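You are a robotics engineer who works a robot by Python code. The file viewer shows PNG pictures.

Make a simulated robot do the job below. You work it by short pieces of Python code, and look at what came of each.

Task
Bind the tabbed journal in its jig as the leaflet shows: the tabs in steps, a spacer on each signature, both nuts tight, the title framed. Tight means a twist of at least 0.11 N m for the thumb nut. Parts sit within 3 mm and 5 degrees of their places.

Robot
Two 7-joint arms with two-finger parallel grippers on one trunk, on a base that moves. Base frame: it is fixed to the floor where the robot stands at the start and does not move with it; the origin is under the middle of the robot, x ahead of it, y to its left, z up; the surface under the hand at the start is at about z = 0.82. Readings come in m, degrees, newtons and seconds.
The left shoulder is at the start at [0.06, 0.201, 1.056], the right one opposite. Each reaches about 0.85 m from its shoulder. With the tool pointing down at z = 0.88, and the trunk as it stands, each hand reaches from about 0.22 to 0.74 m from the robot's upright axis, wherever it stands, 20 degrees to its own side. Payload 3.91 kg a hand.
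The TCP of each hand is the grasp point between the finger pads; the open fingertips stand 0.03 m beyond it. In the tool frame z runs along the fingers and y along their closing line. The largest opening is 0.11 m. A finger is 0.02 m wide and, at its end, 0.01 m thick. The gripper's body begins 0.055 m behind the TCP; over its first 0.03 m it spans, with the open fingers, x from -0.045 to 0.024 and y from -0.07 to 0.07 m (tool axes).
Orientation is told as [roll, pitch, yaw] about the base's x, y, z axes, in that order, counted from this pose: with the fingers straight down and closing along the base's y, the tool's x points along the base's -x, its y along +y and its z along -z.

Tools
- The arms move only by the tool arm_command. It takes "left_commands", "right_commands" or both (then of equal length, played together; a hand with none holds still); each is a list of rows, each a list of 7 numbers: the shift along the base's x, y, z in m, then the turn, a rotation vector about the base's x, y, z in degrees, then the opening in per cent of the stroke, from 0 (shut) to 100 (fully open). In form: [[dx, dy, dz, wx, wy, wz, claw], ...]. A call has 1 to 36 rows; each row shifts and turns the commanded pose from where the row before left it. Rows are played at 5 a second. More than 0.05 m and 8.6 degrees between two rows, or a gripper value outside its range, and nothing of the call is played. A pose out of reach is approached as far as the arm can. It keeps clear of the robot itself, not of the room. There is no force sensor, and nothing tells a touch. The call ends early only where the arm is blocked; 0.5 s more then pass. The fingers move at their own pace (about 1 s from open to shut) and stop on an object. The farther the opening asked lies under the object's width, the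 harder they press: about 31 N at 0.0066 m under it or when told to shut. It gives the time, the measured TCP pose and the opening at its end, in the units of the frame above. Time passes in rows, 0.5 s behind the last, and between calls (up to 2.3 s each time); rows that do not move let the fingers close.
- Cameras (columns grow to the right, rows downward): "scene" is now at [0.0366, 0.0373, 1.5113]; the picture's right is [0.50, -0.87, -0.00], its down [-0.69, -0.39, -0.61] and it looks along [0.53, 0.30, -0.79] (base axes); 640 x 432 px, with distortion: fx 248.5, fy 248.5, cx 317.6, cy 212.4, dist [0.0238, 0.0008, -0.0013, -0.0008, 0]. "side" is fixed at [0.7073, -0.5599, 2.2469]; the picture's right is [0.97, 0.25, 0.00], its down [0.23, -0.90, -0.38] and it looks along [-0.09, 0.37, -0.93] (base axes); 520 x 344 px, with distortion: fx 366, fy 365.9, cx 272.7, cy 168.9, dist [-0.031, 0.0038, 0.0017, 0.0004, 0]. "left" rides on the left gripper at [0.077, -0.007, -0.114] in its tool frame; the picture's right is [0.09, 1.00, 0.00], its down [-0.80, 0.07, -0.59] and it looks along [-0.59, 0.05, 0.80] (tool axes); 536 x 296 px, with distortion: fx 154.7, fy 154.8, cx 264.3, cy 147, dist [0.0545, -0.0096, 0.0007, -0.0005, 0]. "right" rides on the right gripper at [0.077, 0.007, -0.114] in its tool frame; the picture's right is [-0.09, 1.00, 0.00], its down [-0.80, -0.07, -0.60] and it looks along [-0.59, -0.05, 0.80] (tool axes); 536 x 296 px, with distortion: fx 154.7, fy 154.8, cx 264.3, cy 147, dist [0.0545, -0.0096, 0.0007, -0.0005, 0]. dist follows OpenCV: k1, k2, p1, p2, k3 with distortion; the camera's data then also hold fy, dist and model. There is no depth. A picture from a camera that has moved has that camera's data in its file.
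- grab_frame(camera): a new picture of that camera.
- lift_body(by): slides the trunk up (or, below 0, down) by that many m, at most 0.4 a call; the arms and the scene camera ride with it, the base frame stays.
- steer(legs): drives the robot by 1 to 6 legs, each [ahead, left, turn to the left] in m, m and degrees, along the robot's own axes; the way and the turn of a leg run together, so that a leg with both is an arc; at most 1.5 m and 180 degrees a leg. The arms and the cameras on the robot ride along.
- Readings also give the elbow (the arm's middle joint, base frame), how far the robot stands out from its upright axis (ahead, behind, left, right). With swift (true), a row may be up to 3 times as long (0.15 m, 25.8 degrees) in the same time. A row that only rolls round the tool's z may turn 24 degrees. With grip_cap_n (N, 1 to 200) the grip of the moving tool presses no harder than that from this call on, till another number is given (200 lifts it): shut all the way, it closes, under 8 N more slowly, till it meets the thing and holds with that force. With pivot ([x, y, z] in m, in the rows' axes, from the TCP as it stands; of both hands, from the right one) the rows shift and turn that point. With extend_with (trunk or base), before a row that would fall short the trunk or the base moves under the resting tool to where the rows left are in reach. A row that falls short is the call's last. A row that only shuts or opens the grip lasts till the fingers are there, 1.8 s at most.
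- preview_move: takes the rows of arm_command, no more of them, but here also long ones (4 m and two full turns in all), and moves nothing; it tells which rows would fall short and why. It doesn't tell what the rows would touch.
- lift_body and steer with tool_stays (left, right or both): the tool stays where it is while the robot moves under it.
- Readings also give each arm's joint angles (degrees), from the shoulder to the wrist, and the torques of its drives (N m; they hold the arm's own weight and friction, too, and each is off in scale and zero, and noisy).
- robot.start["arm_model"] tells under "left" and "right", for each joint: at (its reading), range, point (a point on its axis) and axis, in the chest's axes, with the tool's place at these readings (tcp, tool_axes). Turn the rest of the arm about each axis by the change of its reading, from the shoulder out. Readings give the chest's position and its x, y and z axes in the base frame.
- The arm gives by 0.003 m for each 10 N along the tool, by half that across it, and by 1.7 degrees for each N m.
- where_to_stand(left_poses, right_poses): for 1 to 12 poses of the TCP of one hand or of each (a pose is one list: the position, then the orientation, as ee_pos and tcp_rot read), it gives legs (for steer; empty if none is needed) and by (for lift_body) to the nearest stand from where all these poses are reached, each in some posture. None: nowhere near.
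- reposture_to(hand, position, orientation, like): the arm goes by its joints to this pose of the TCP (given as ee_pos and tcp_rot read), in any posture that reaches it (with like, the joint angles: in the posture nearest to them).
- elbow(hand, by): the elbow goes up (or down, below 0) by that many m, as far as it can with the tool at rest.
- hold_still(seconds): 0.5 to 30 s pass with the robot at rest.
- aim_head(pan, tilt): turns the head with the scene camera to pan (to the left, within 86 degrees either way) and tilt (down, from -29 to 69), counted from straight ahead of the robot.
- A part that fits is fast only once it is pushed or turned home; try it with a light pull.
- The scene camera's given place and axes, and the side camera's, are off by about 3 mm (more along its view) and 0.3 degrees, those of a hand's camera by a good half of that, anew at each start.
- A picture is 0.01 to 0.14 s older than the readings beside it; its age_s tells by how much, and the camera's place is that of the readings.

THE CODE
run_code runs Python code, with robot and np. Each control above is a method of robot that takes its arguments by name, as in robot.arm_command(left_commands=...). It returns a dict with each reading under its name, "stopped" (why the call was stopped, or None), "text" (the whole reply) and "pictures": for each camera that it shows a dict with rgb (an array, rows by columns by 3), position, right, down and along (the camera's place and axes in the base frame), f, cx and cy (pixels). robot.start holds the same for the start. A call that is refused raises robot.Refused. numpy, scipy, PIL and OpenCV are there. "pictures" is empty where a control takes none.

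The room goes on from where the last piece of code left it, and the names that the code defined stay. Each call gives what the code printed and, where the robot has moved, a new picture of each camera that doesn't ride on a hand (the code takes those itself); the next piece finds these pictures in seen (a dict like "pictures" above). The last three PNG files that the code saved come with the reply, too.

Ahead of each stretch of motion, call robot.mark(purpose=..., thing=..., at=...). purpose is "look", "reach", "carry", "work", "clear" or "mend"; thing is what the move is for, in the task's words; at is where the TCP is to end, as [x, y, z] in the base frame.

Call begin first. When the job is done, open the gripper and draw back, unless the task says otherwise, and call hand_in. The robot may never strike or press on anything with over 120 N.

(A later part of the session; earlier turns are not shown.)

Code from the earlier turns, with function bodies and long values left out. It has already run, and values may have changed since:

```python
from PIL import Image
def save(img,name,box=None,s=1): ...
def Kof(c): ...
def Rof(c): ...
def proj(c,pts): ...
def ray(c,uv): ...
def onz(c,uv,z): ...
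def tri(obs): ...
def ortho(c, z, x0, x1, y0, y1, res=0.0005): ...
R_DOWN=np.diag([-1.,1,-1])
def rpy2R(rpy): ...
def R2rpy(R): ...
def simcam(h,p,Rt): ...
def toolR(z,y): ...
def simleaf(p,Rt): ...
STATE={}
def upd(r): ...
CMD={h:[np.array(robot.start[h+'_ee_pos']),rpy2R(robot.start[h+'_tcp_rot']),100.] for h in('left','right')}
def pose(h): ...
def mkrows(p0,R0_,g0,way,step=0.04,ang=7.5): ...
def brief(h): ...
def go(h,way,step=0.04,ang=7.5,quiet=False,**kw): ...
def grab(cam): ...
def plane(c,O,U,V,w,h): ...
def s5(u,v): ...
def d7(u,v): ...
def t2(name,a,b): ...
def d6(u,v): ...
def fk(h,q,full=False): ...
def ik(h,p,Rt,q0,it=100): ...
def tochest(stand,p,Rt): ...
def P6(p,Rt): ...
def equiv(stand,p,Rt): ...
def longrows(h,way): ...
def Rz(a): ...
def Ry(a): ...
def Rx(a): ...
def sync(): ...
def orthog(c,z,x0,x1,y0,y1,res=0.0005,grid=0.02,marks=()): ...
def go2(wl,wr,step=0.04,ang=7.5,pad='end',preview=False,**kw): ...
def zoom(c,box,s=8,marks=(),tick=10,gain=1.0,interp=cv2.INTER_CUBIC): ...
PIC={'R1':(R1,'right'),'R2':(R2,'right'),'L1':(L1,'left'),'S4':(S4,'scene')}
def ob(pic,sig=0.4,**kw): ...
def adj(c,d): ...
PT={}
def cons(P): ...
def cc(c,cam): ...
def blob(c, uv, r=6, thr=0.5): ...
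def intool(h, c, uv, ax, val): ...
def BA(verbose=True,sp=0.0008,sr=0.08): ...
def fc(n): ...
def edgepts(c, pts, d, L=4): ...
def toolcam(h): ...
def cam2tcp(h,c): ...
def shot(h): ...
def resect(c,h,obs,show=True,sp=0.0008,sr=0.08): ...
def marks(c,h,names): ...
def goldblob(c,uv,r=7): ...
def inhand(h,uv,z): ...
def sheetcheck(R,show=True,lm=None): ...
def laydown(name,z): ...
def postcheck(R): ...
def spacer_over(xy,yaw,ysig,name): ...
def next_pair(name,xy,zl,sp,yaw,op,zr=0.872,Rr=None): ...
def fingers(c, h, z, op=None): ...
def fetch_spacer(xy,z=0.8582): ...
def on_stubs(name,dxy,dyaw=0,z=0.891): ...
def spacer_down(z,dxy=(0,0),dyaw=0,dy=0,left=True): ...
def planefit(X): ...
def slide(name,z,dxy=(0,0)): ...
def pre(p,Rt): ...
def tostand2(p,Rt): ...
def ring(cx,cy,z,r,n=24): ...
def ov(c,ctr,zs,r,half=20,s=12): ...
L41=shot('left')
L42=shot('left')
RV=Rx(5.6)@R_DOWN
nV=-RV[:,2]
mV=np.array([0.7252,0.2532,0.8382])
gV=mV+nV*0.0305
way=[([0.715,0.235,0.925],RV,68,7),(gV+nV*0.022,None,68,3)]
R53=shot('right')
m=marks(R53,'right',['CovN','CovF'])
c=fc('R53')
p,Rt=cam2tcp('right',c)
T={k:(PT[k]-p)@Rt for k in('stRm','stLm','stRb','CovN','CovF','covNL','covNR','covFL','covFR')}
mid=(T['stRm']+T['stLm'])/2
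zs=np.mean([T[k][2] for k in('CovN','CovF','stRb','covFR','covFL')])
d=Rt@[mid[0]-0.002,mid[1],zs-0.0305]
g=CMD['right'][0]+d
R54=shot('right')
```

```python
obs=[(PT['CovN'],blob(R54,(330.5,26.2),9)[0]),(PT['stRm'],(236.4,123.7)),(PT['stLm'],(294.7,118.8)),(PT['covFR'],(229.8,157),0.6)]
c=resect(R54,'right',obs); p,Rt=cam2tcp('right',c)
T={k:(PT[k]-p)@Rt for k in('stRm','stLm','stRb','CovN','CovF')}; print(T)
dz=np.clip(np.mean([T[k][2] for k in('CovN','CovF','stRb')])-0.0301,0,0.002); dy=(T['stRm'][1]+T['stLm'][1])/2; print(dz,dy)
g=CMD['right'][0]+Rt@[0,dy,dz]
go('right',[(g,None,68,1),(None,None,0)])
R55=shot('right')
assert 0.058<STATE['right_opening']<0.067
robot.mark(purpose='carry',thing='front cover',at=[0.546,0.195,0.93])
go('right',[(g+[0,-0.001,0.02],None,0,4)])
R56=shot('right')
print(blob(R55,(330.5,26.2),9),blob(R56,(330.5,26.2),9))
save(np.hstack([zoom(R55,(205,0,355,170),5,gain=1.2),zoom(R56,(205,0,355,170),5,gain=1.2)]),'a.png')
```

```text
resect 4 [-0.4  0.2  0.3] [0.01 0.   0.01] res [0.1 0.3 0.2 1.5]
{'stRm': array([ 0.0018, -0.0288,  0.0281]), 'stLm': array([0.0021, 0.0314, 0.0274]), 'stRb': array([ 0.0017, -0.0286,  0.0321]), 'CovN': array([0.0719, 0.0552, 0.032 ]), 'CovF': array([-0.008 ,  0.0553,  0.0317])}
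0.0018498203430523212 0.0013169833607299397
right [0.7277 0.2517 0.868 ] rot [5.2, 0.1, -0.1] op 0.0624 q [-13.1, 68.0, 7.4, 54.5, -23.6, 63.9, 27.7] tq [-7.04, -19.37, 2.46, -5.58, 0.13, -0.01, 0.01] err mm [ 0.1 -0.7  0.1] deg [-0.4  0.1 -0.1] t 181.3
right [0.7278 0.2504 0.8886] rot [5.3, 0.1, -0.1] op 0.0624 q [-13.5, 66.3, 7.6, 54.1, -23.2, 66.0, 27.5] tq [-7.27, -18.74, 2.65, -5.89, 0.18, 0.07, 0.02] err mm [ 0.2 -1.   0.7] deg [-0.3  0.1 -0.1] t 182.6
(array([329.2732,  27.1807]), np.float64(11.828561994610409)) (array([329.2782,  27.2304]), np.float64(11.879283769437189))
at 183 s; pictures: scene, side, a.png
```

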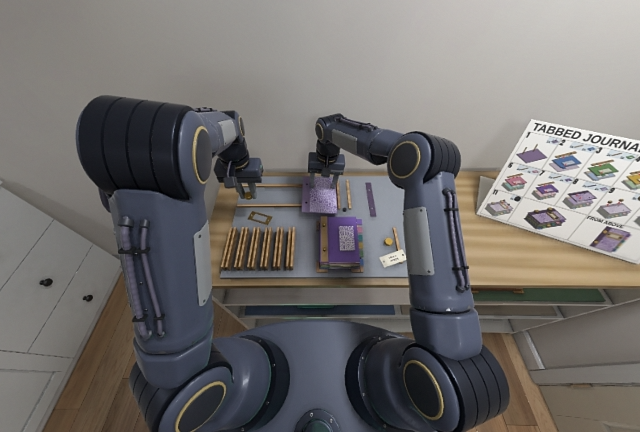

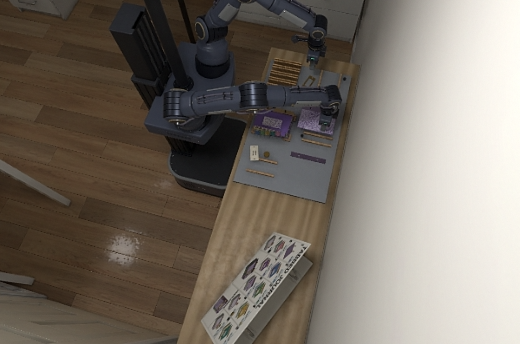

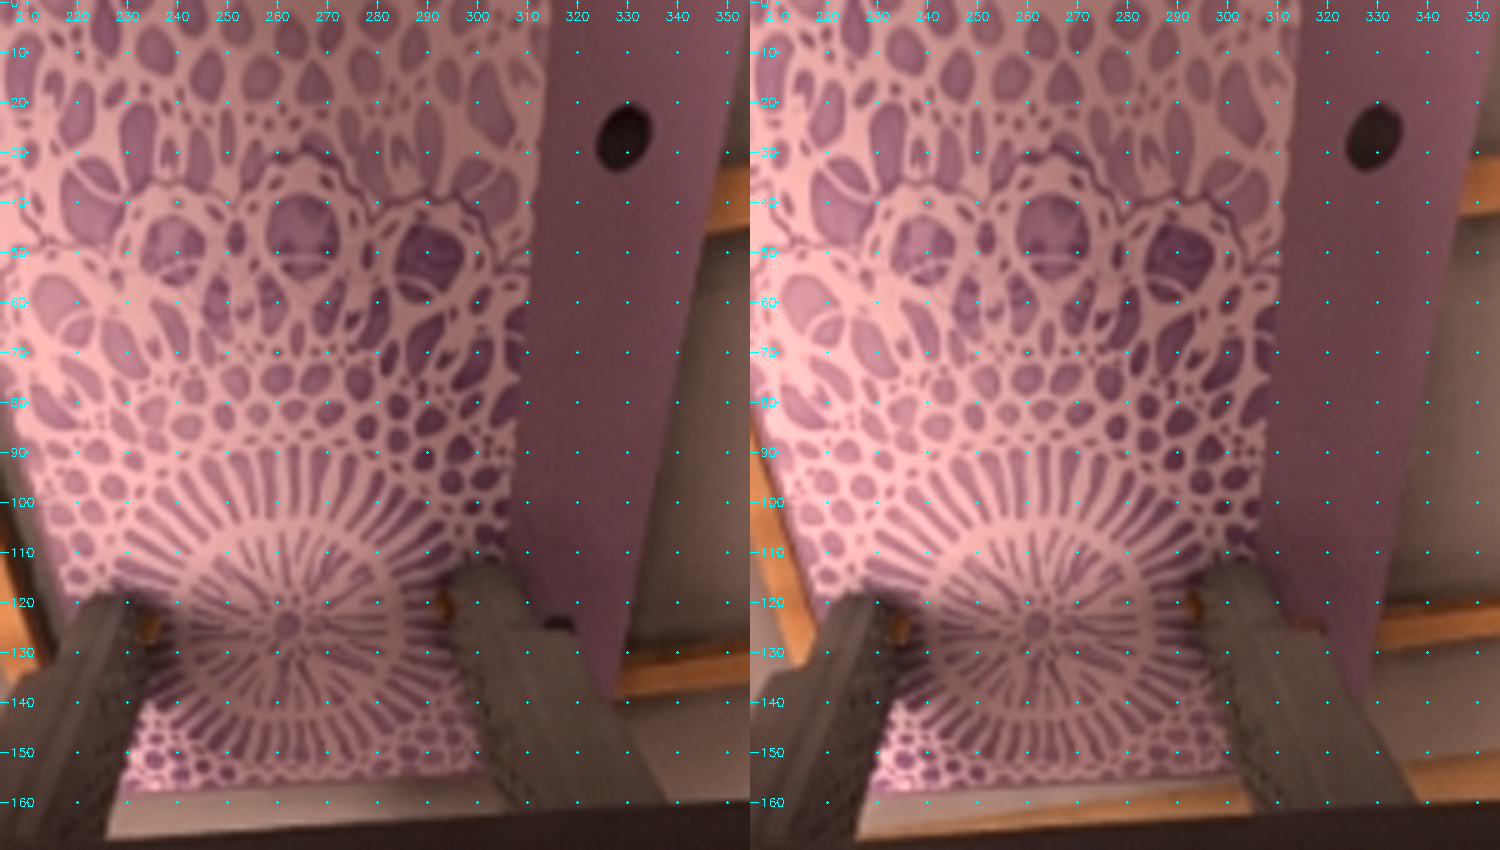

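```python
HV=inhand('right',[(329.28,27.2),(316.3,125.6)],0.030); print(HV,np.linalg.norm(HV[0]-HV[1]))
E=edgepts(R56,[(350.5-v*0.165,v) for v in (5,15,25,55,65,75,85,95,105)],(1,0),3); Ei=inhand('right',E,0.030); print(Ei,np.polyfit(Ei[:,0],Ei[:,1],1))
tg=(PT['pnt']+PT['pft'])/2-R_DOWN@HV.mean(0); print(tg)
go('right',[([0.72,0.245,0.94],R_DOWN,0,2),([tg[0],tg[1]-0.024,0.942],None,0,7)])
R57=shot('right');L43=shot('left')
save(zoom(R57,(280,0,400,150),8,gain=1.3,marks=proj(cc(R57,'right'),[PT['pnt'],PT['pft']])),'a.png')
save(zoom(L43,(0,0,270,170),5,gain=1.2,marks=proj(cc(L43,'left'),[PT['pnt'],PT['pft']])),'b.png')
```

```text
[[ 0.0715  0.0539  0.03  ]
 [-0.009   0.0544  0.03  ]] 0.08050135925330798
[[0.0818 0.0652 0.03  ]
 [0.0766 0.0672 0.03  ]
 [0.0712 0.0677 0.03  ]
 [0.053  0.0681 0.03  ]
 [0.046  0.068  0.03  ]
 [0.0385 0.0679 0.03  ]
 [0.0304 0.0675 0.03  ]
 [0.0216 0.0678 0.03  ]
 [0.0121 0.0682 0.03  ]] [-0.0243  0.0687]
[0.5464 0.1949 0.926 ]
right [0.5436 0.1691 0.9422] rot [0.1, 0.0, -0.1] op 0.0624 q [-15.0, 33.1, 5.2, 105.0, -27.7, 52.4, 38.5] tq [-4.05, -11.78, 2.56, -5.06, 0.15, 0.12, -0.03] err mm [-2.8 -1.8  0.2] deg [ 0.1 -0.  -0.1] t 184.8
at 185 s; pictures: scene, side, a.png, b.png
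```

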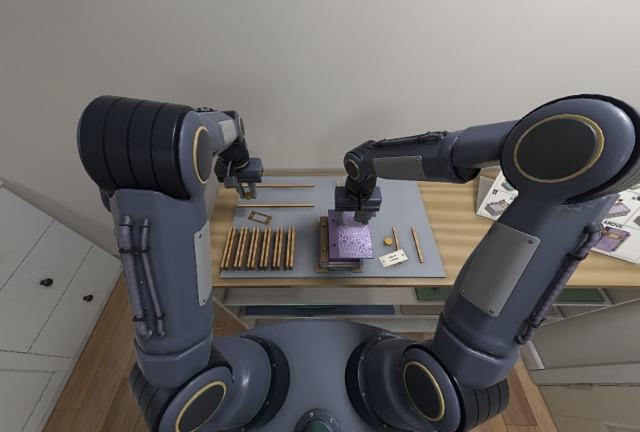

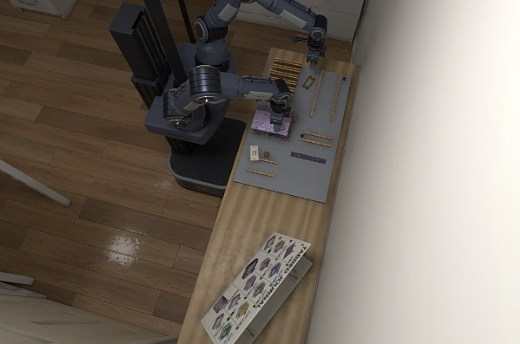

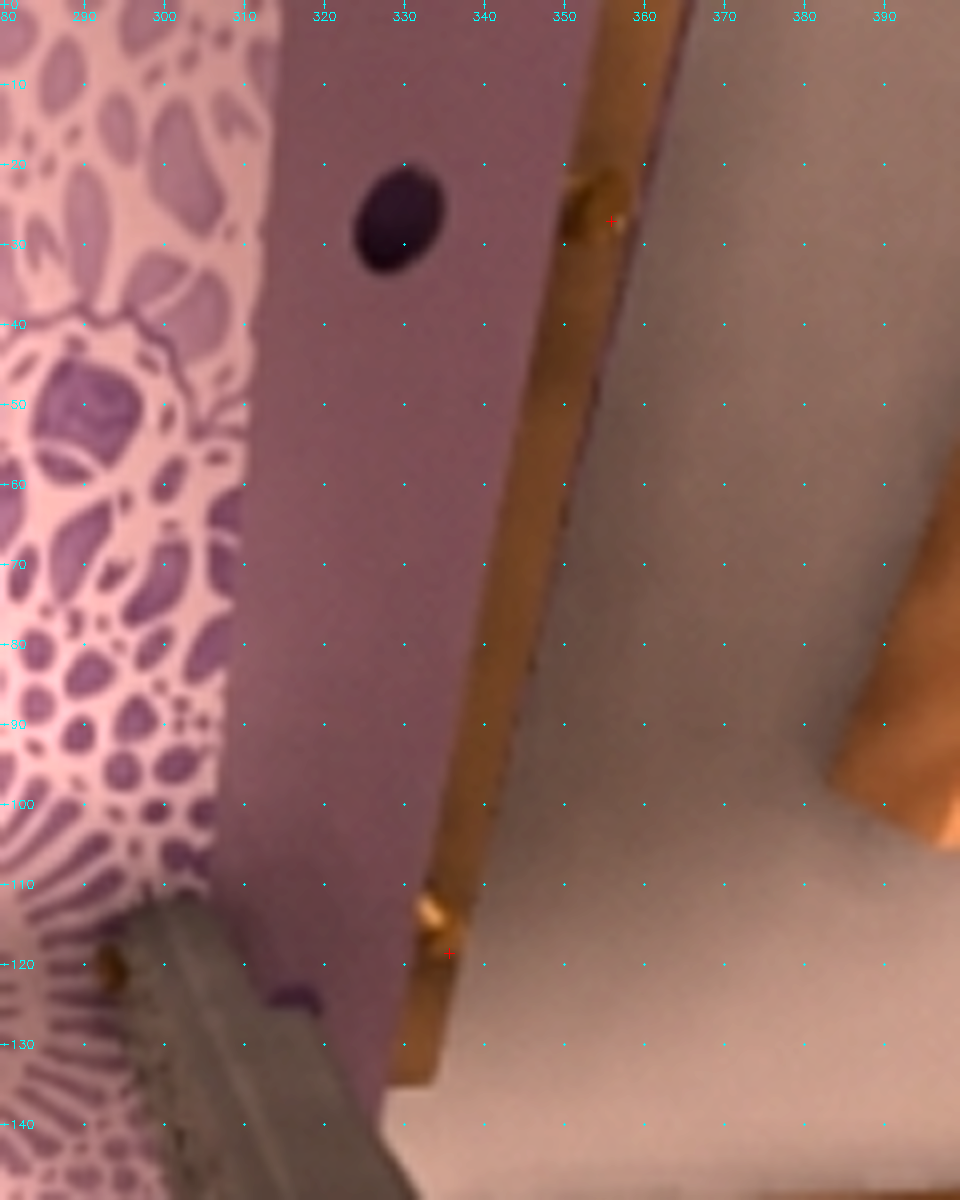

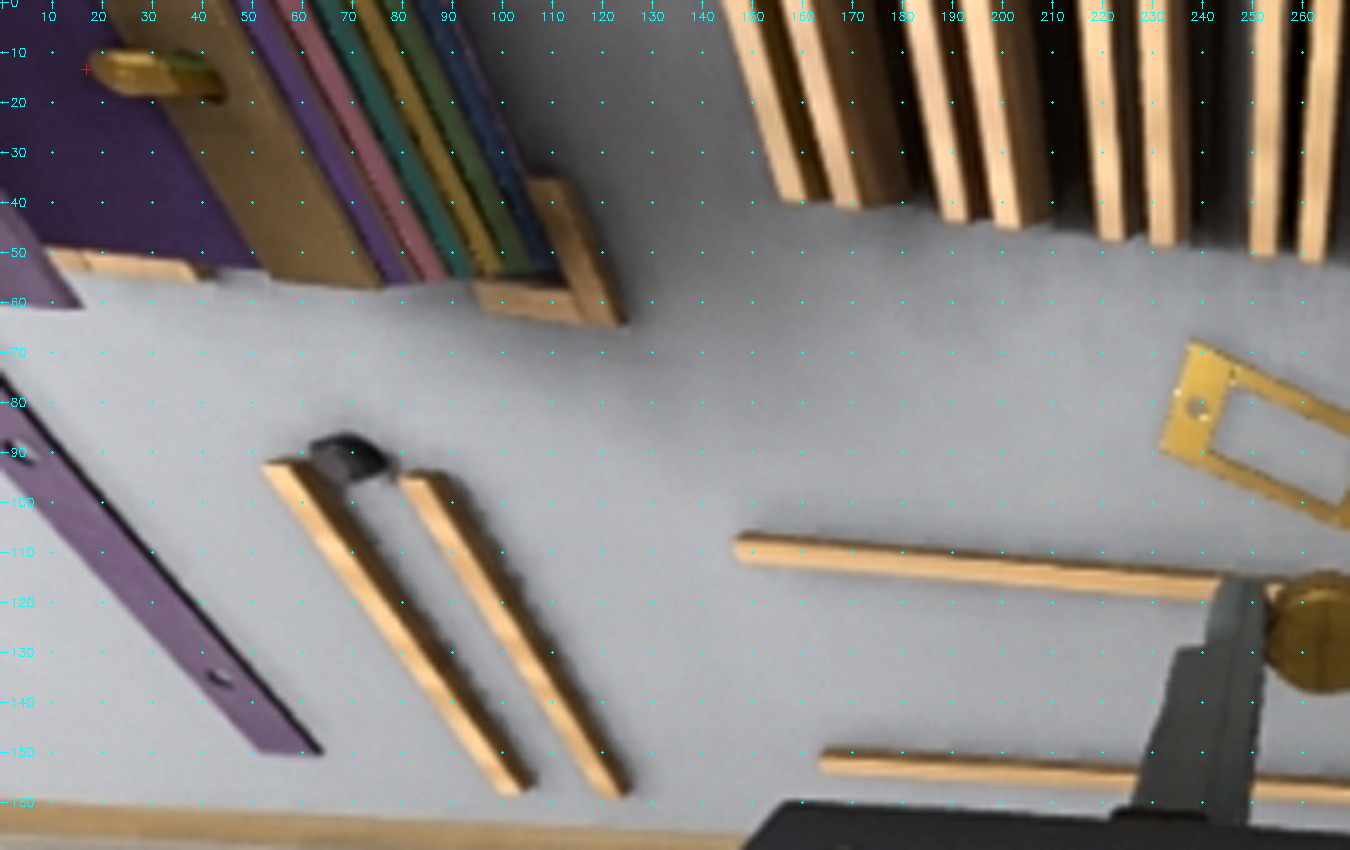

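```python
pr=proj(cc(R57,'right'),[PT['pnt'],PT['pft']]); print(pr)
save(np.hstack([zoom(R57,(344,14,368,38),22,tick=2,gain=2),zoom(R57,(323,105,347,129),22,tick=2,gain=1.6)]),'a.png')
print(blob(R57,(329.3,27.2),9))
```

```text
[[355.8952  27.1537]
 [335.7389 118.7156]]
(array([329.3904,  27.1574]), np.float64(11.920892596550678))
at 185 s; pictures: a.png
```

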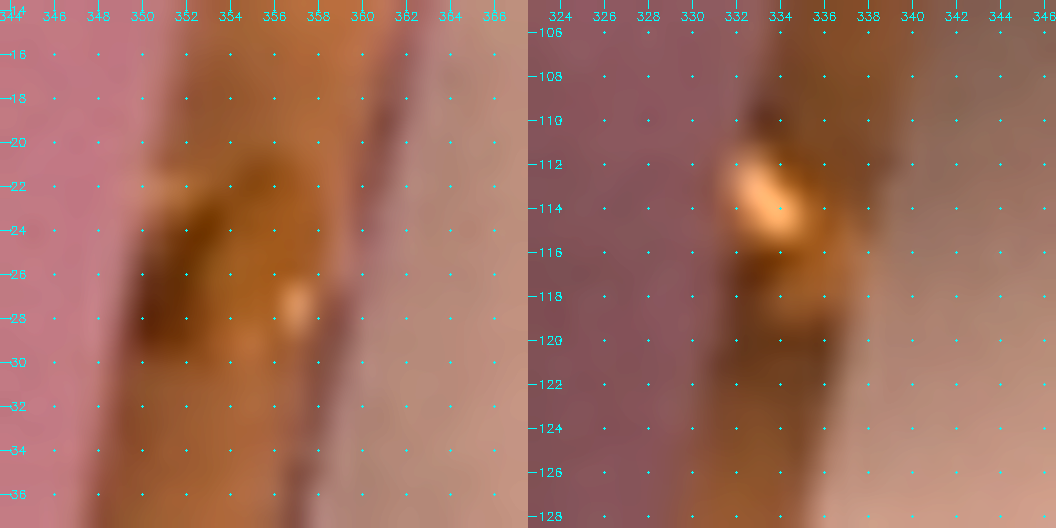

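```python
c=resect(R57,'right',[(PT['pnt'],(355.7,26.0),0.4),(PT['pft'],(335.3,117.7),0.4)]); p,Rt=cam2tcp('right',c); print(p,R2rpy(Rt))
HV=np.array([[0.0715,0.0540,0.030],[-0.0085,0.0542,0.030]])
hw=p+HV@Rt.T; d=(PT['pnt']+PT['pft'])/2-hw.mean(0); yaw=np.degrees(np.arctan2(*(PT['pft']-PT['pnt'])[1::-1])-np.arctan2(*(hw[1]-hw[0])[1::-1])); print(d,yaw)
tg=CMD['right'][0]+d; print(tg)
go('right',[([tg[0],tg[1],0.94],None,0,3),([tg[0],tg[1],tg[2]+0.007],None,0,2)])
R58=shot('right');L44=shot('left')
t=toolcam('right'); print(proj(t,HV+[0,0,0.007]))
save(np.hstack([zoom(R58,(317,15,341,39),22,tick=2,gain=2),zoom(R58,(304,113,328,137),22,tick=2,gain=1.6)]),'a.png')
save(zoom(L44,(0,0,100,70),12,gain=1.3,tick=5,marks=proj(cc(L44,'left'),[[*PT['pft'][:2],0.903]])),'b.png')
```

```text
resect 2 [0.2 0.8 0. ] [ 0.02 -0.01 -0.01] res [0.1 0.2]
[0.5448 0.1693 0.9418] [ 0.115   0.0723 -0.0012]
[ 0.0019  0.0256 -0.0159] -0.1579328180673277
[0.5483 0.1965 0.9261]
right [0.5484 0.1951 0.9333] rot [0.1, 0.1, -0.1] op 0.0624 q [-17.6, 36.4, 5.2, 103.3, -27.9, 51.7, 41.6] tq [-4.83, -12.3, 2.21, -4.47, 0.01, -0.03, 0.05] err mm [ 0.1 -1.4  0.2] deg [ 0.1  0.1 -0.1] t 186.1
[[326.3397  27.2822]
 [314.4734 122.0589]]
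at 186 s; pictures: scene, side, a.png, b.png
```

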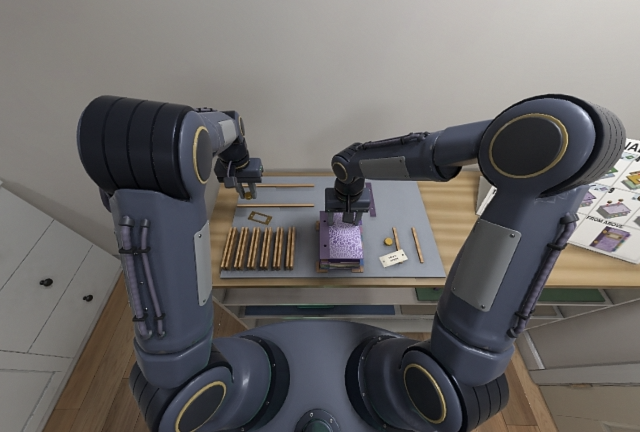

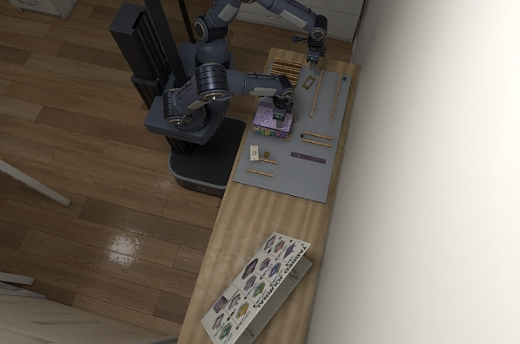

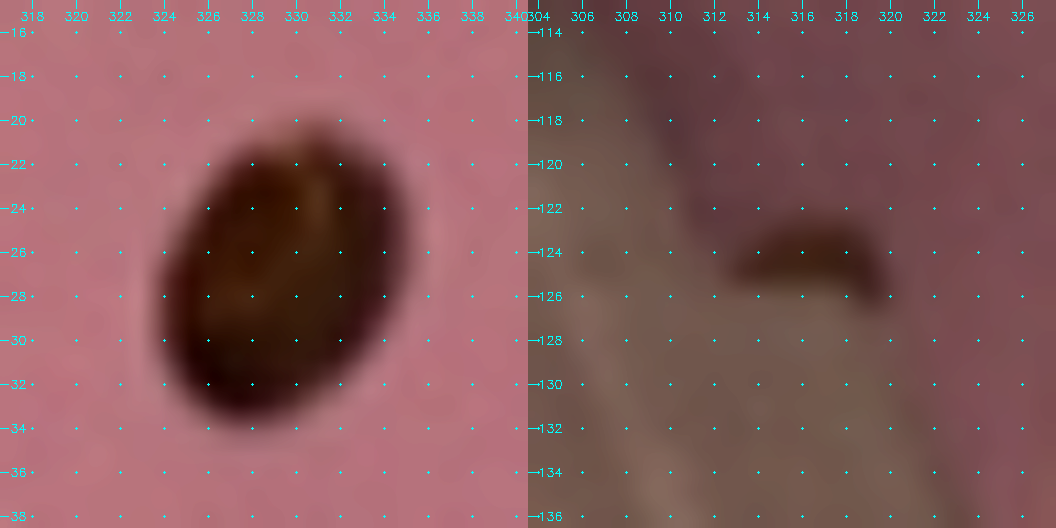

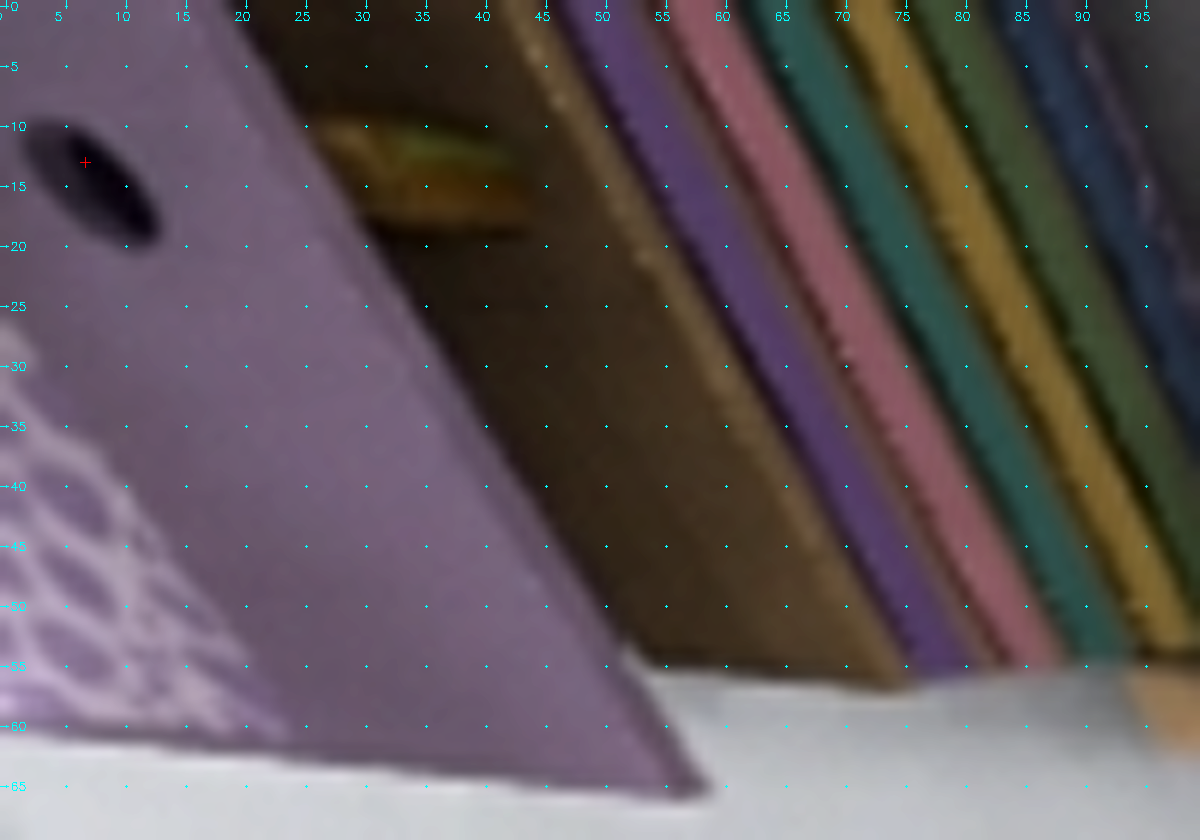

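```python
p=CMD['right'][0]+[-0.0009,0.0003,0]
go('right',[([p[0],p[1],0.931],None,0,1),([p[0],p[1],0.9258],None,0,2)])
R59=shot('right');L45=shot('left')
save(np.hstack([zoom(R59,(317,15,341,39),22,tick=2,gain=2),zoom(R59,(304,113,328,137),22,tick=2,gain=1.6),zoom(L45,(4,2,28,26),22,tick=2,gain=1.5)]),'a.png')
```

```text
right [0.546  0.1944 0.9276] rot [0.2, 0.1, -0.1] op 0.0624 q [-17.5, 37.0, 4.9, 103.8, -28.2, 50.6, 41.8] tq [-4.01, -11.69, 2.24, -4.79, 0.02, 0.12, -0.05] err mm [-1.4 -2.4  1.8] deg [ 0.2  0.1 -0.1] t 187.0
at 187 s; pictures: scene, side, a.png
```

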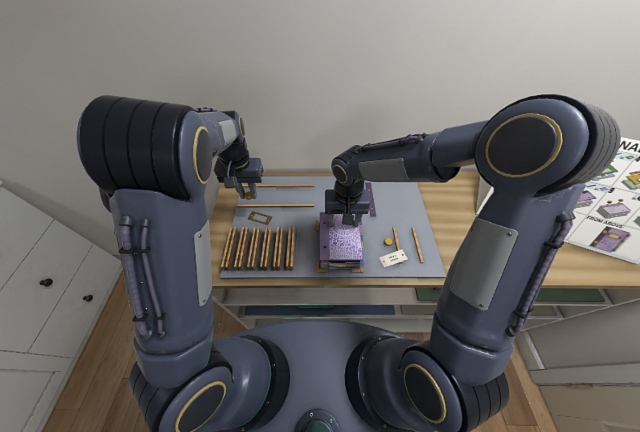

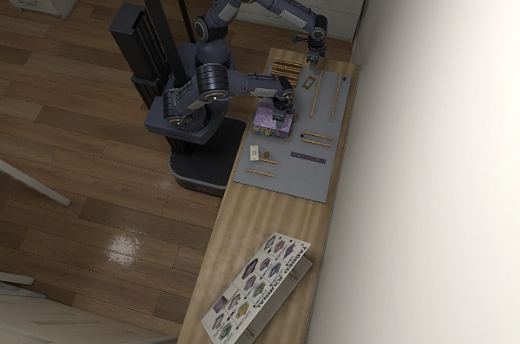

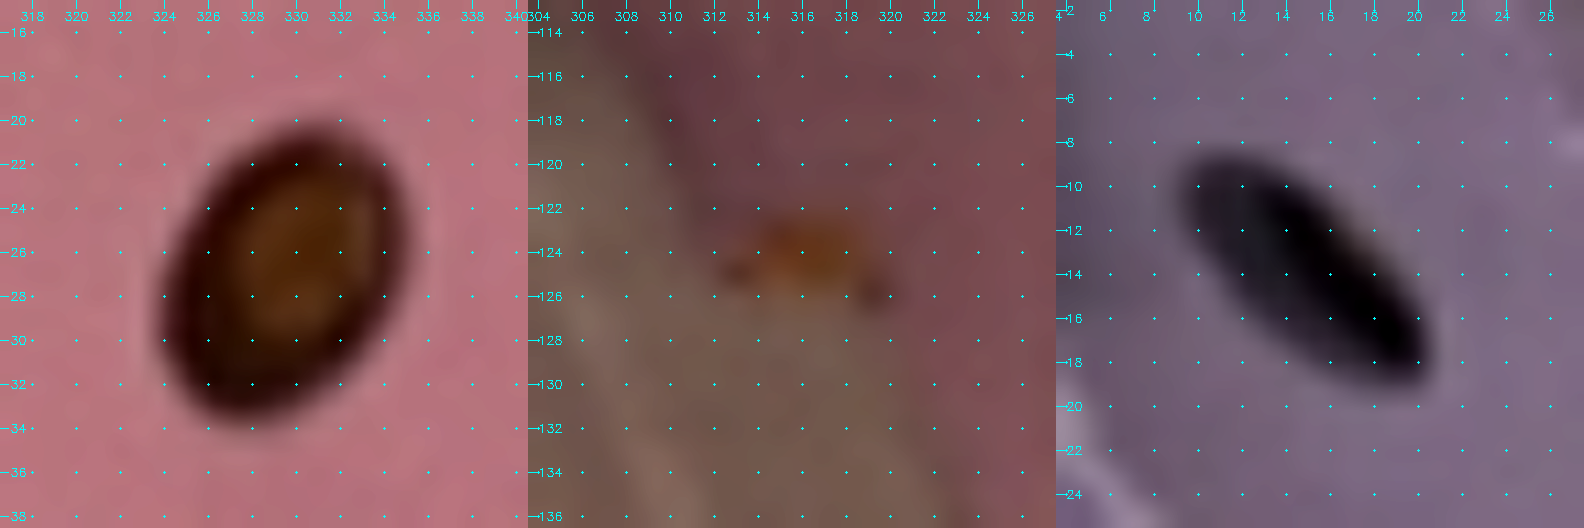

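```python
p=CMD['right'][0]+[-0.0005,0.0008,0]
go('right',[([p[0],p[1],0.9252],None,0,2),([p[0],p[1],0.9185],None,0,3)])
R60=shot('right');L46=shot('left')
print(blob(R60,(329.3,27.2),9))
save(np.hstack([zoom(R60,(317,15,341,39),22,tick=2,gain=2),zoom(R60,(304,113,328,137),22,tick=2,gain=1.6),zoom(L46,(12,2,36,26),22,tick=2,gain=1.5)]),'a.png')
```

```text
right [0.5461 0.1942 0.92  ] rot [0.2, 0.1, 0.0] op 0.0624 q [-17.5, 37.9, 4.6, 104.0, -28.5, 49.5, 42.1] tq [-4.32, -12.14, 2.65, -3.91, 0.1, 0.0, 0.01] err mm [-0.8 -3.4  1.5] deg [ 0.2  0.1 -0. ] t 188.3
(array([329.7792,  27.0142]), np.float64(13.556212879098714))
at 188 s; pictures: scene, side, a.png
```

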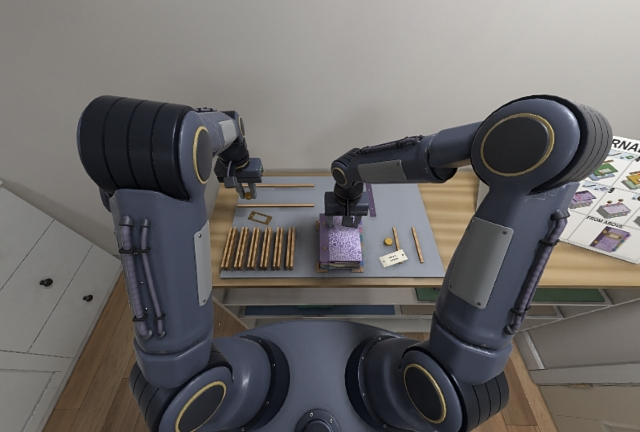

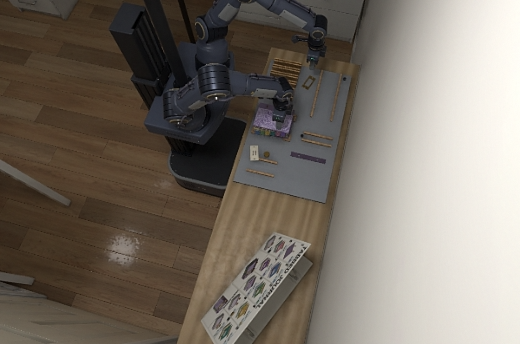

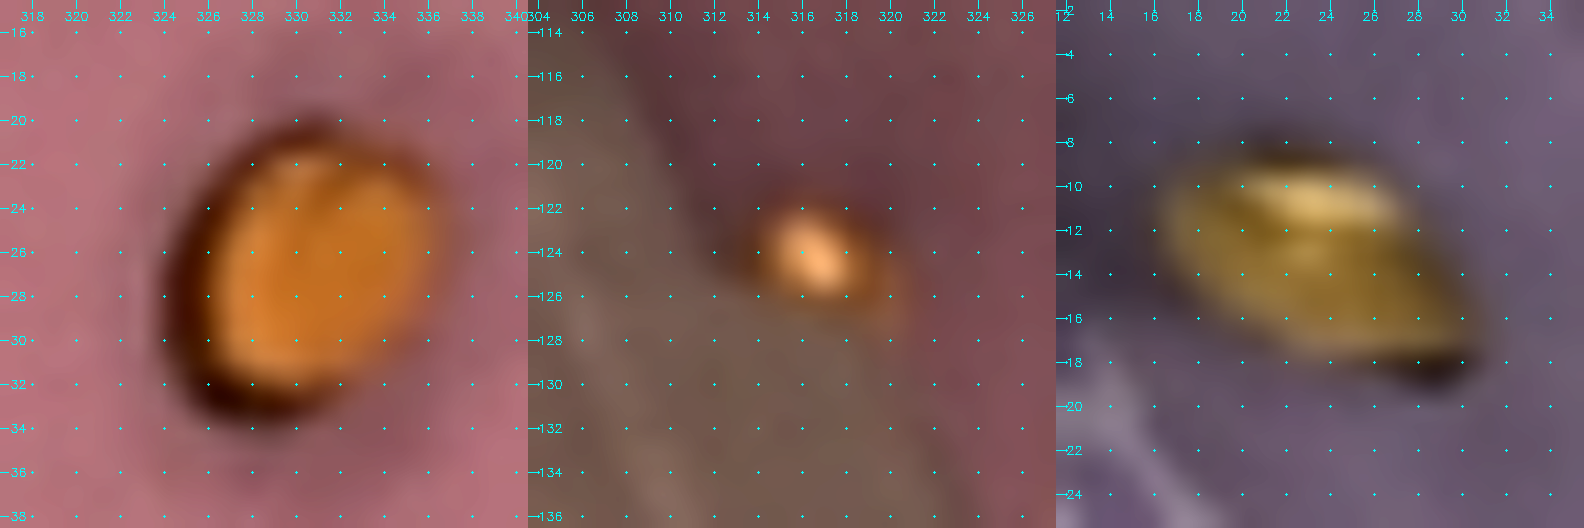

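```python
p=CMD['right'][0]
go('right',[([p[0],p[1],0.9135],None,0,2)])
robot.mark(purpose='clear',thing='front cover',at=[float(p[0]),float(p[1]),0.94])
go('right',[(None,None,63.5),([p[0],p[1],0.945],None,63.5,2)])
R61=shot('right');L47=shot('left')
cS=(PT['Sn']+PT['Sf'])/2; yS=np.degrees(np.arctan2(*(PT['Sf']-PT['Sn'])[1::-1])); print(cS,yS)
robot.mark(purpose='reach',thing='spine strip',at=[float(cS[0]),float(cS[1]),0.858])
go('right',[([0.62,0.13,0.94],None,45),([cS[0]-0.003,cS[1]+0.002,0.90],Rz(yS)@R_DOWN,32,3),([cS[0]+0.001,cS[1]+0.0015,0.872],None,32,3)])
R62=shot('right')
save(np.hstack([zoom(R61,(205,0,365,170),5,gain=1.2),zoom(L47,(0,0,130,85),10,gain=1.2)[:,:800]]),'a.png')
m=marks(R62,'right',['Sn','Sf']); print(m); c=resect(R62,'right',[(PT[k],b) for k,b,d in m]); p,Rt=cam2tcp('right',c); print(p,(np.array([PT['Sn'],PT['Sf']])-p)@Rt)
save(zoom(R62,(205,0,365,170),5,gain=1.4),'b.png')
```

```text
right [0.5459 0.1949 0.9149] rot [0.0, 0.1, -0.1] op 0.0624 q [-17.6, 38.5, 4.3, 104.1, -28.9, 48.9, 42.4] tq [-4.86, -11.78, 1.97, -4.13, -0.05, 0.09, 0.03] err mm [-1.  -2.7  1.4] deg [ 0.   0.1 -0.1] t 189.0
right [0.5459 0.1949 0.9462] rot [0.0, 0.1, 0.0] op 0.0697 q [-18.2, 35.1, 5.4, 102.8, -27.1, 53.7, 41.2] tq [-4.53, -11.49, 2.31, -4.95, 0.04, 0.06, 0.03] err mm [-1.  -2.7  1.2] deg [0.  0.1 0. ] t 190.6
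[0.6957 0.0848 0.8316] 0.418589080162612
right [0.6951 0.0838 0.8713] rot [-0.1, 0.0, 0.4] op 0.0353 q [-0.5, 53.5, 3.8, 72.9, -27.7, 57.6, 18.1] tq [-6.17, -16.87, 2.41, -5.22, -0.01, -0.05, -0.02] err mm [-1.6 -2.5 -0.7] deg [-0.1  -0.   -0.02] t 192.7
[('Sn', array([261.0822,  78.0695]), np.float64(7.084268397064324)), ('Sf', array([267.4855, 147.7588]), np.float64(5.479710995725132))]
resect 2 [1.  0.4 0.5] [ 0.01 -0.03  0.  ] res [0.2 0.1]
[0.6961 0.0839 0.8703] [[ 0.0404  0.0009  0.0387]
 [-0.0398  0.0009  0.0386]]
at 193 s; pictures: scene, side, a.png, b.png
```

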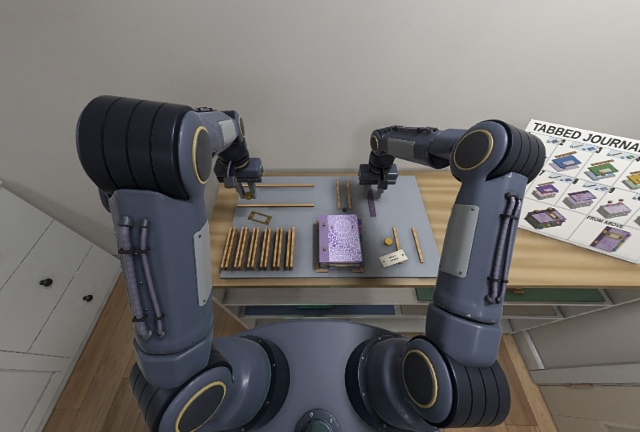

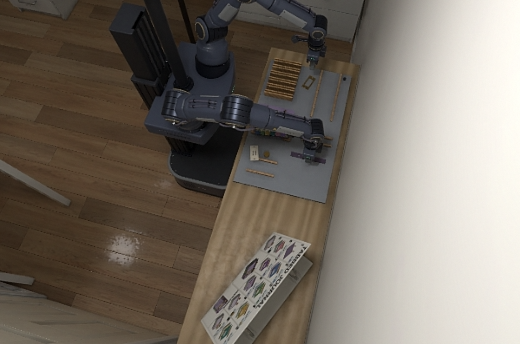

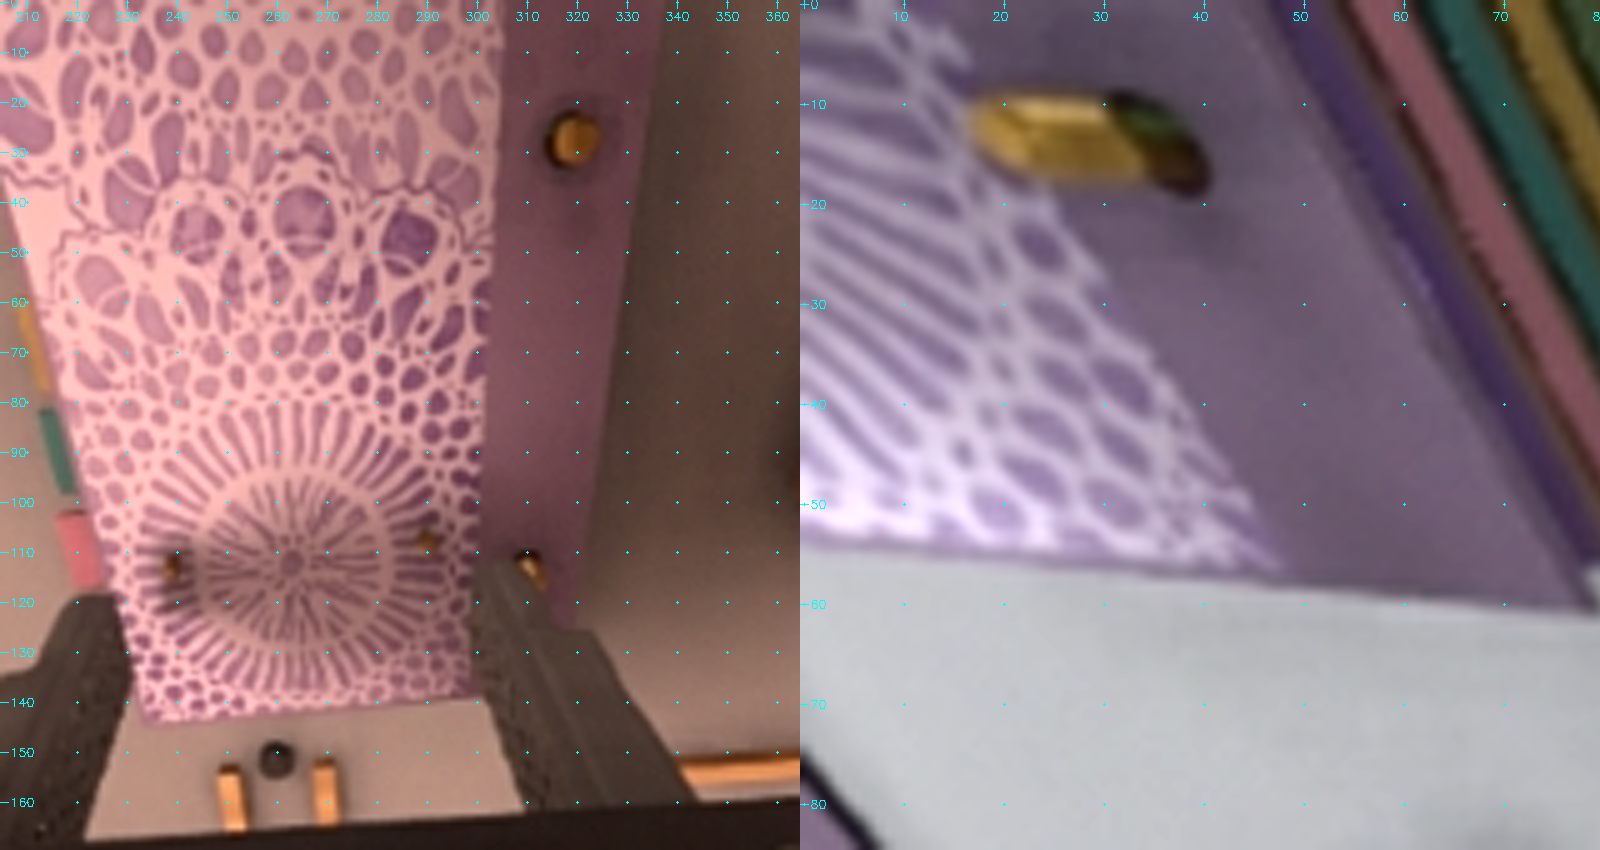

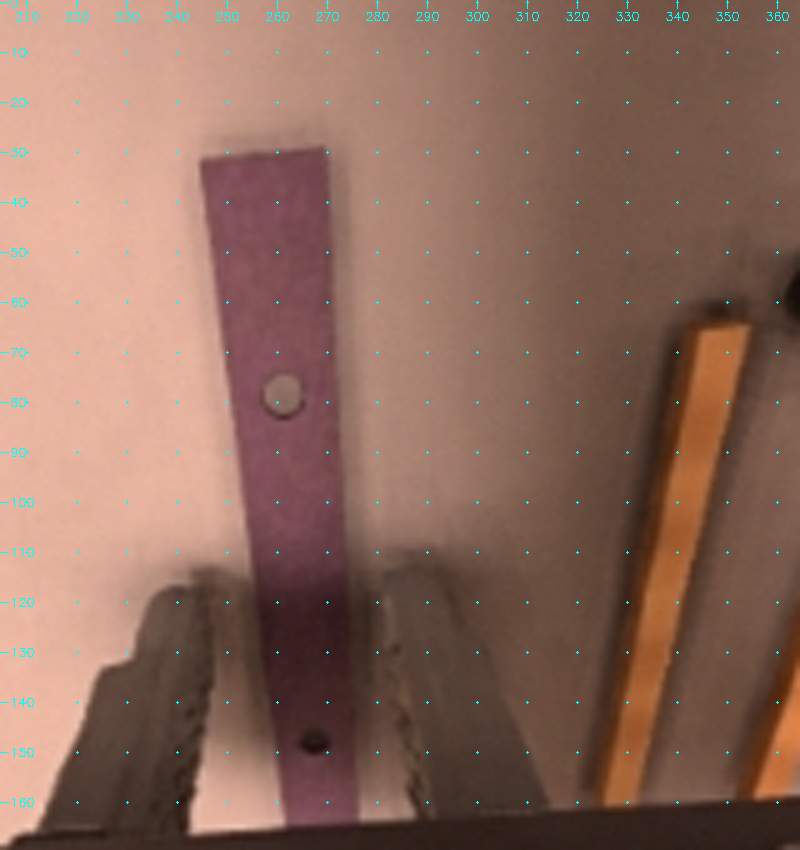

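```python
p=CMD['right'][0]+[0.0002,0.0008,0]
go('right',[([p[0],p[1],0.8597],None,None,3),(None,None,0)])
R63=shot('right'); hn=blob(R63,(259.7,83),7);hf=blob(R63,(266.6,154.5),5); print(hn,hf)
assert 0.0165<STATE['right_opening']<0.021
robot.mark(purpose='carry',thing='spine strip',at=[0.515,0.249,0.915])
go('right',[([p[0],p[1],0.885],None,0,2),([0.65,0.12,0.95],R_DOWN,0),([0.55,0.218,0.955],None,0,5)])
R64=shot('right')
pr=proj(cc(R64,'right'),[PT['pnt'],PT['pft']]); print(pr)
save(np.hstack([zoom(R63,(225,10,315,170),6,gain=1.4),zoom(R64,(225,10,315,170),6,gain=1.4)]),'a.png')
save(np.hstack([zoom(R64,(int(u)-9,int(v)-9,int(u)+9,int(v)+9),22,tick=2,gain=1.6,marks=[(u,v)]) for u,v in list(pr)+[hn[0],hf[0]]]),'b.png')
```

```text
right [0.6955 0.0844 0.8605] rot [-0.1, 0.1, 0.4] op 0.0187 q [-0.4, 54.8, 3.5, 72.8, -27.9, 56.4, 18.3] tq [-6.6, -17.58, 2.52, -5.06, 0.06, 0.03, 0.02] err mm [-1.4 -2.7  0.8] deg [-0.1   0.1  -0.02] t 194.4
(array([259.5526,  80.3675]), np.float64(7.079274199477038)) (array([266.0894, 152.3373]), np.float64(7.2642071540014745))
right [0.5488 0.2175 0.9573] rot [-0.2, 0.0, 0.4] op 0.0187 q [-20.2, 36.0, 6.9, 100.2, -27.0, 56.2, 43.2] tq [-4.2, -11.79, 2.74, -5.03, 0.1, -0.06, -0.06] err mm [-1.2 -0.5  2.3] deg [-0.2 -0.   0.4] t 196.9
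[[293.4682  28.99  ]
 [290.9675 113.6636]]
at 197 s; pictures: scene, side, a.png, b.png
```

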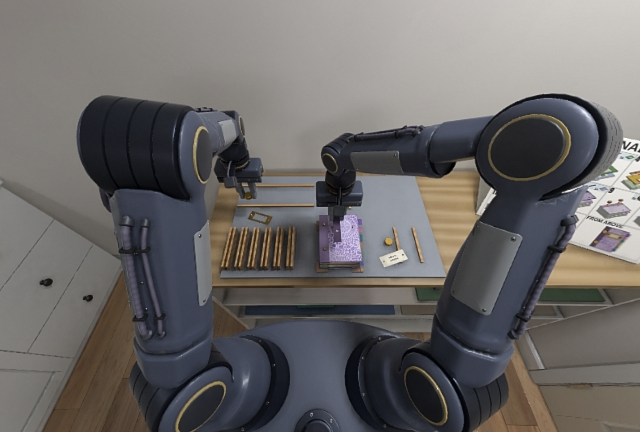

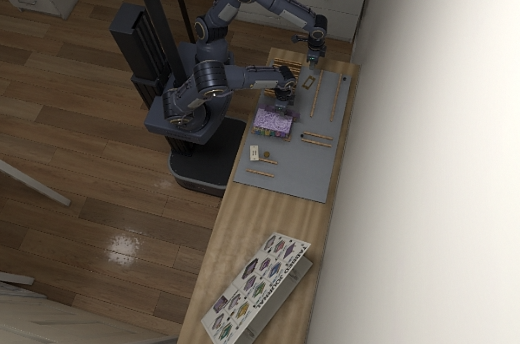

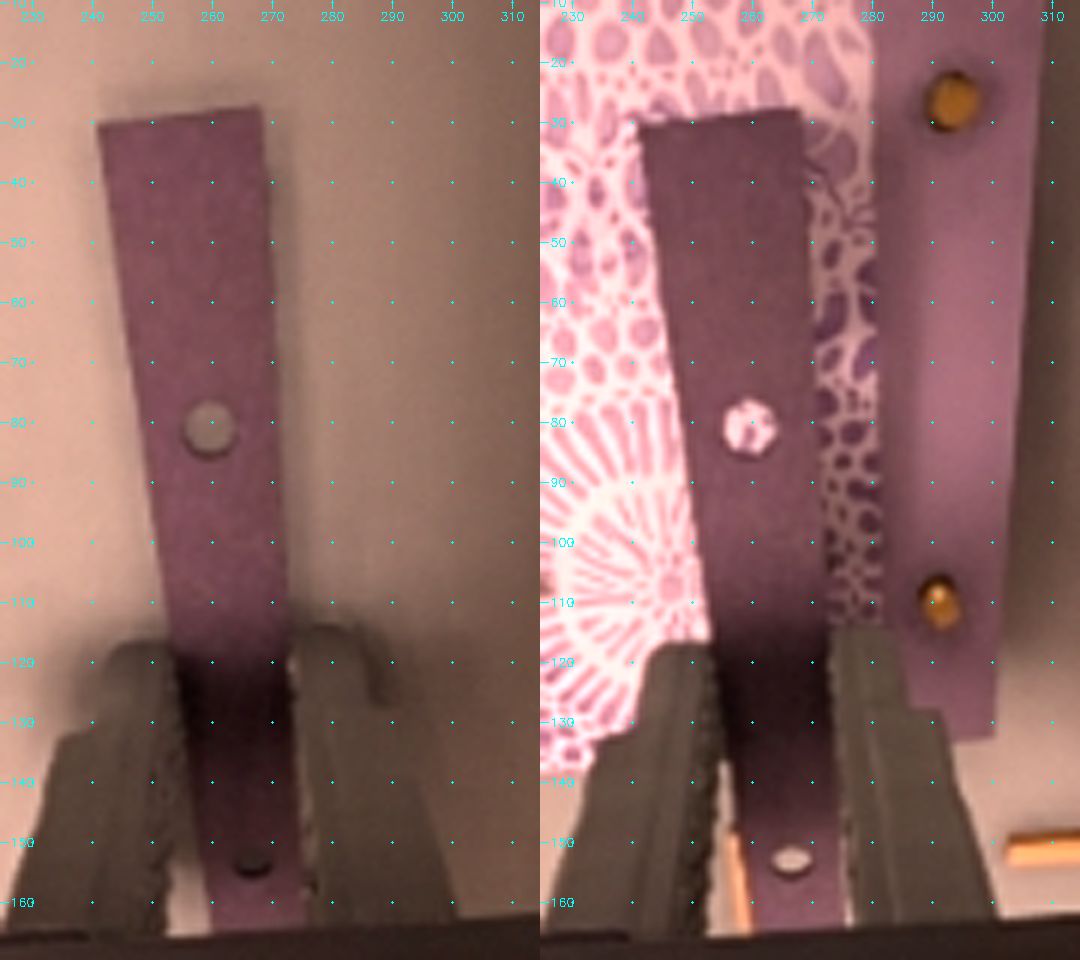

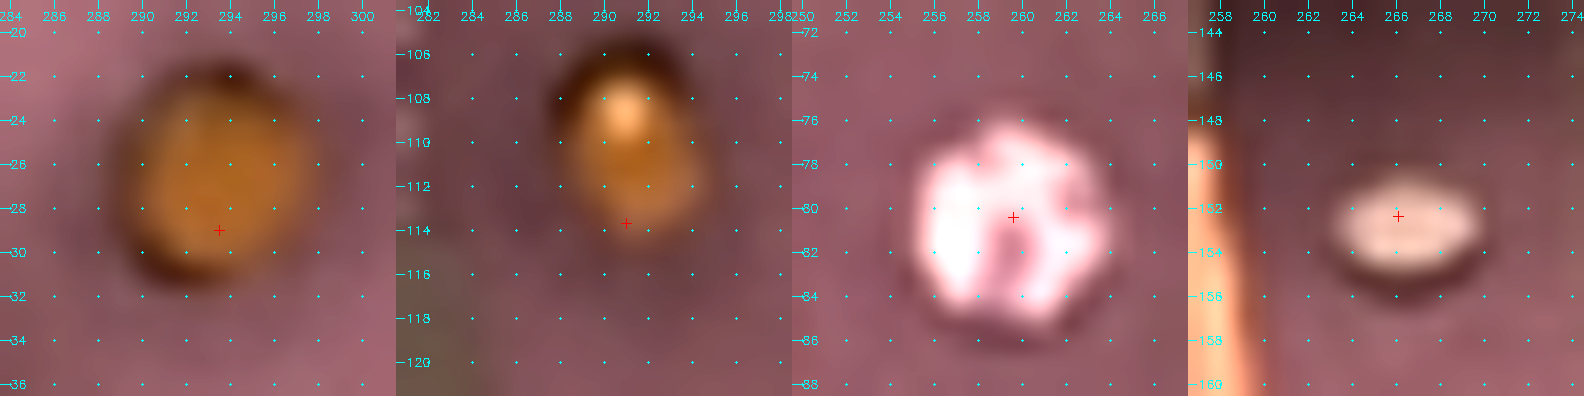

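```python
import inspect
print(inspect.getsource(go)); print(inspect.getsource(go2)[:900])
c=R64
save(c,'a.png',s=2)
Image.fromarray(zoom(c,(235,10,315,175),6,tick=10,gain=1.3)).save('b.png')
print(PT['pnt'],PT['pft'])
for z in(0.024,0.026,0.028,0.030):
    a=inhand('right',[(259.5,81.3),(266.5,153.3)],z); print(z,a.round(4),np.linalg.norm(a[0]-a[1]))
```

```text
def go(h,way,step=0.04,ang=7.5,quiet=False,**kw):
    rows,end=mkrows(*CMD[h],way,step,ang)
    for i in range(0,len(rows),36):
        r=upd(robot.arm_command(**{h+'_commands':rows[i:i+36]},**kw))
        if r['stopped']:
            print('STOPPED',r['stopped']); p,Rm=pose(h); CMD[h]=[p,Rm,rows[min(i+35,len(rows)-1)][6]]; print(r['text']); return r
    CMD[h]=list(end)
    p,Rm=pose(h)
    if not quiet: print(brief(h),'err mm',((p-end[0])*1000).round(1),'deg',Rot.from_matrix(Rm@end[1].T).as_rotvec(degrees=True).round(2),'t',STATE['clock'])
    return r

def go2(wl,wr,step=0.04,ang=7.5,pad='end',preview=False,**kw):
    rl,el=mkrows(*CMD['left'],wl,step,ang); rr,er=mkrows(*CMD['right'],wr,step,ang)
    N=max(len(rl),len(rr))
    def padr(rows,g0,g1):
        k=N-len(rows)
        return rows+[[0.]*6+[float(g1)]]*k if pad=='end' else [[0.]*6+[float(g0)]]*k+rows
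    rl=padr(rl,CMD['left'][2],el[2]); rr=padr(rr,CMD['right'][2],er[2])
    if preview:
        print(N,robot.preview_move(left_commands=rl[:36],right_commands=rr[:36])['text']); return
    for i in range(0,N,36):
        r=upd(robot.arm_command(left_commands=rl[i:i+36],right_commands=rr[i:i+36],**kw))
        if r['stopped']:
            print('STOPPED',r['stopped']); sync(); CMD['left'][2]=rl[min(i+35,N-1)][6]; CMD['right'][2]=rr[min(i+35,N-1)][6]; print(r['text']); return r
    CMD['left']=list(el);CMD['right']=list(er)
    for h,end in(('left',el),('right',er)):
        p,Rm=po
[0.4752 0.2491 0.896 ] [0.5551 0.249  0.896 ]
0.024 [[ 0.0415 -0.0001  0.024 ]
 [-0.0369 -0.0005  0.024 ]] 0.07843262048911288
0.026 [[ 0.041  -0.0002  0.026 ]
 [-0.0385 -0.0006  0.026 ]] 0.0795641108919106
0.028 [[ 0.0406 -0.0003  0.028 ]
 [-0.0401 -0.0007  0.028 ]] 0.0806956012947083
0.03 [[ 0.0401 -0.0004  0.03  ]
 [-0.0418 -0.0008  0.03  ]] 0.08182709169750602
at 197 s; pictures: a.png, b.png
```

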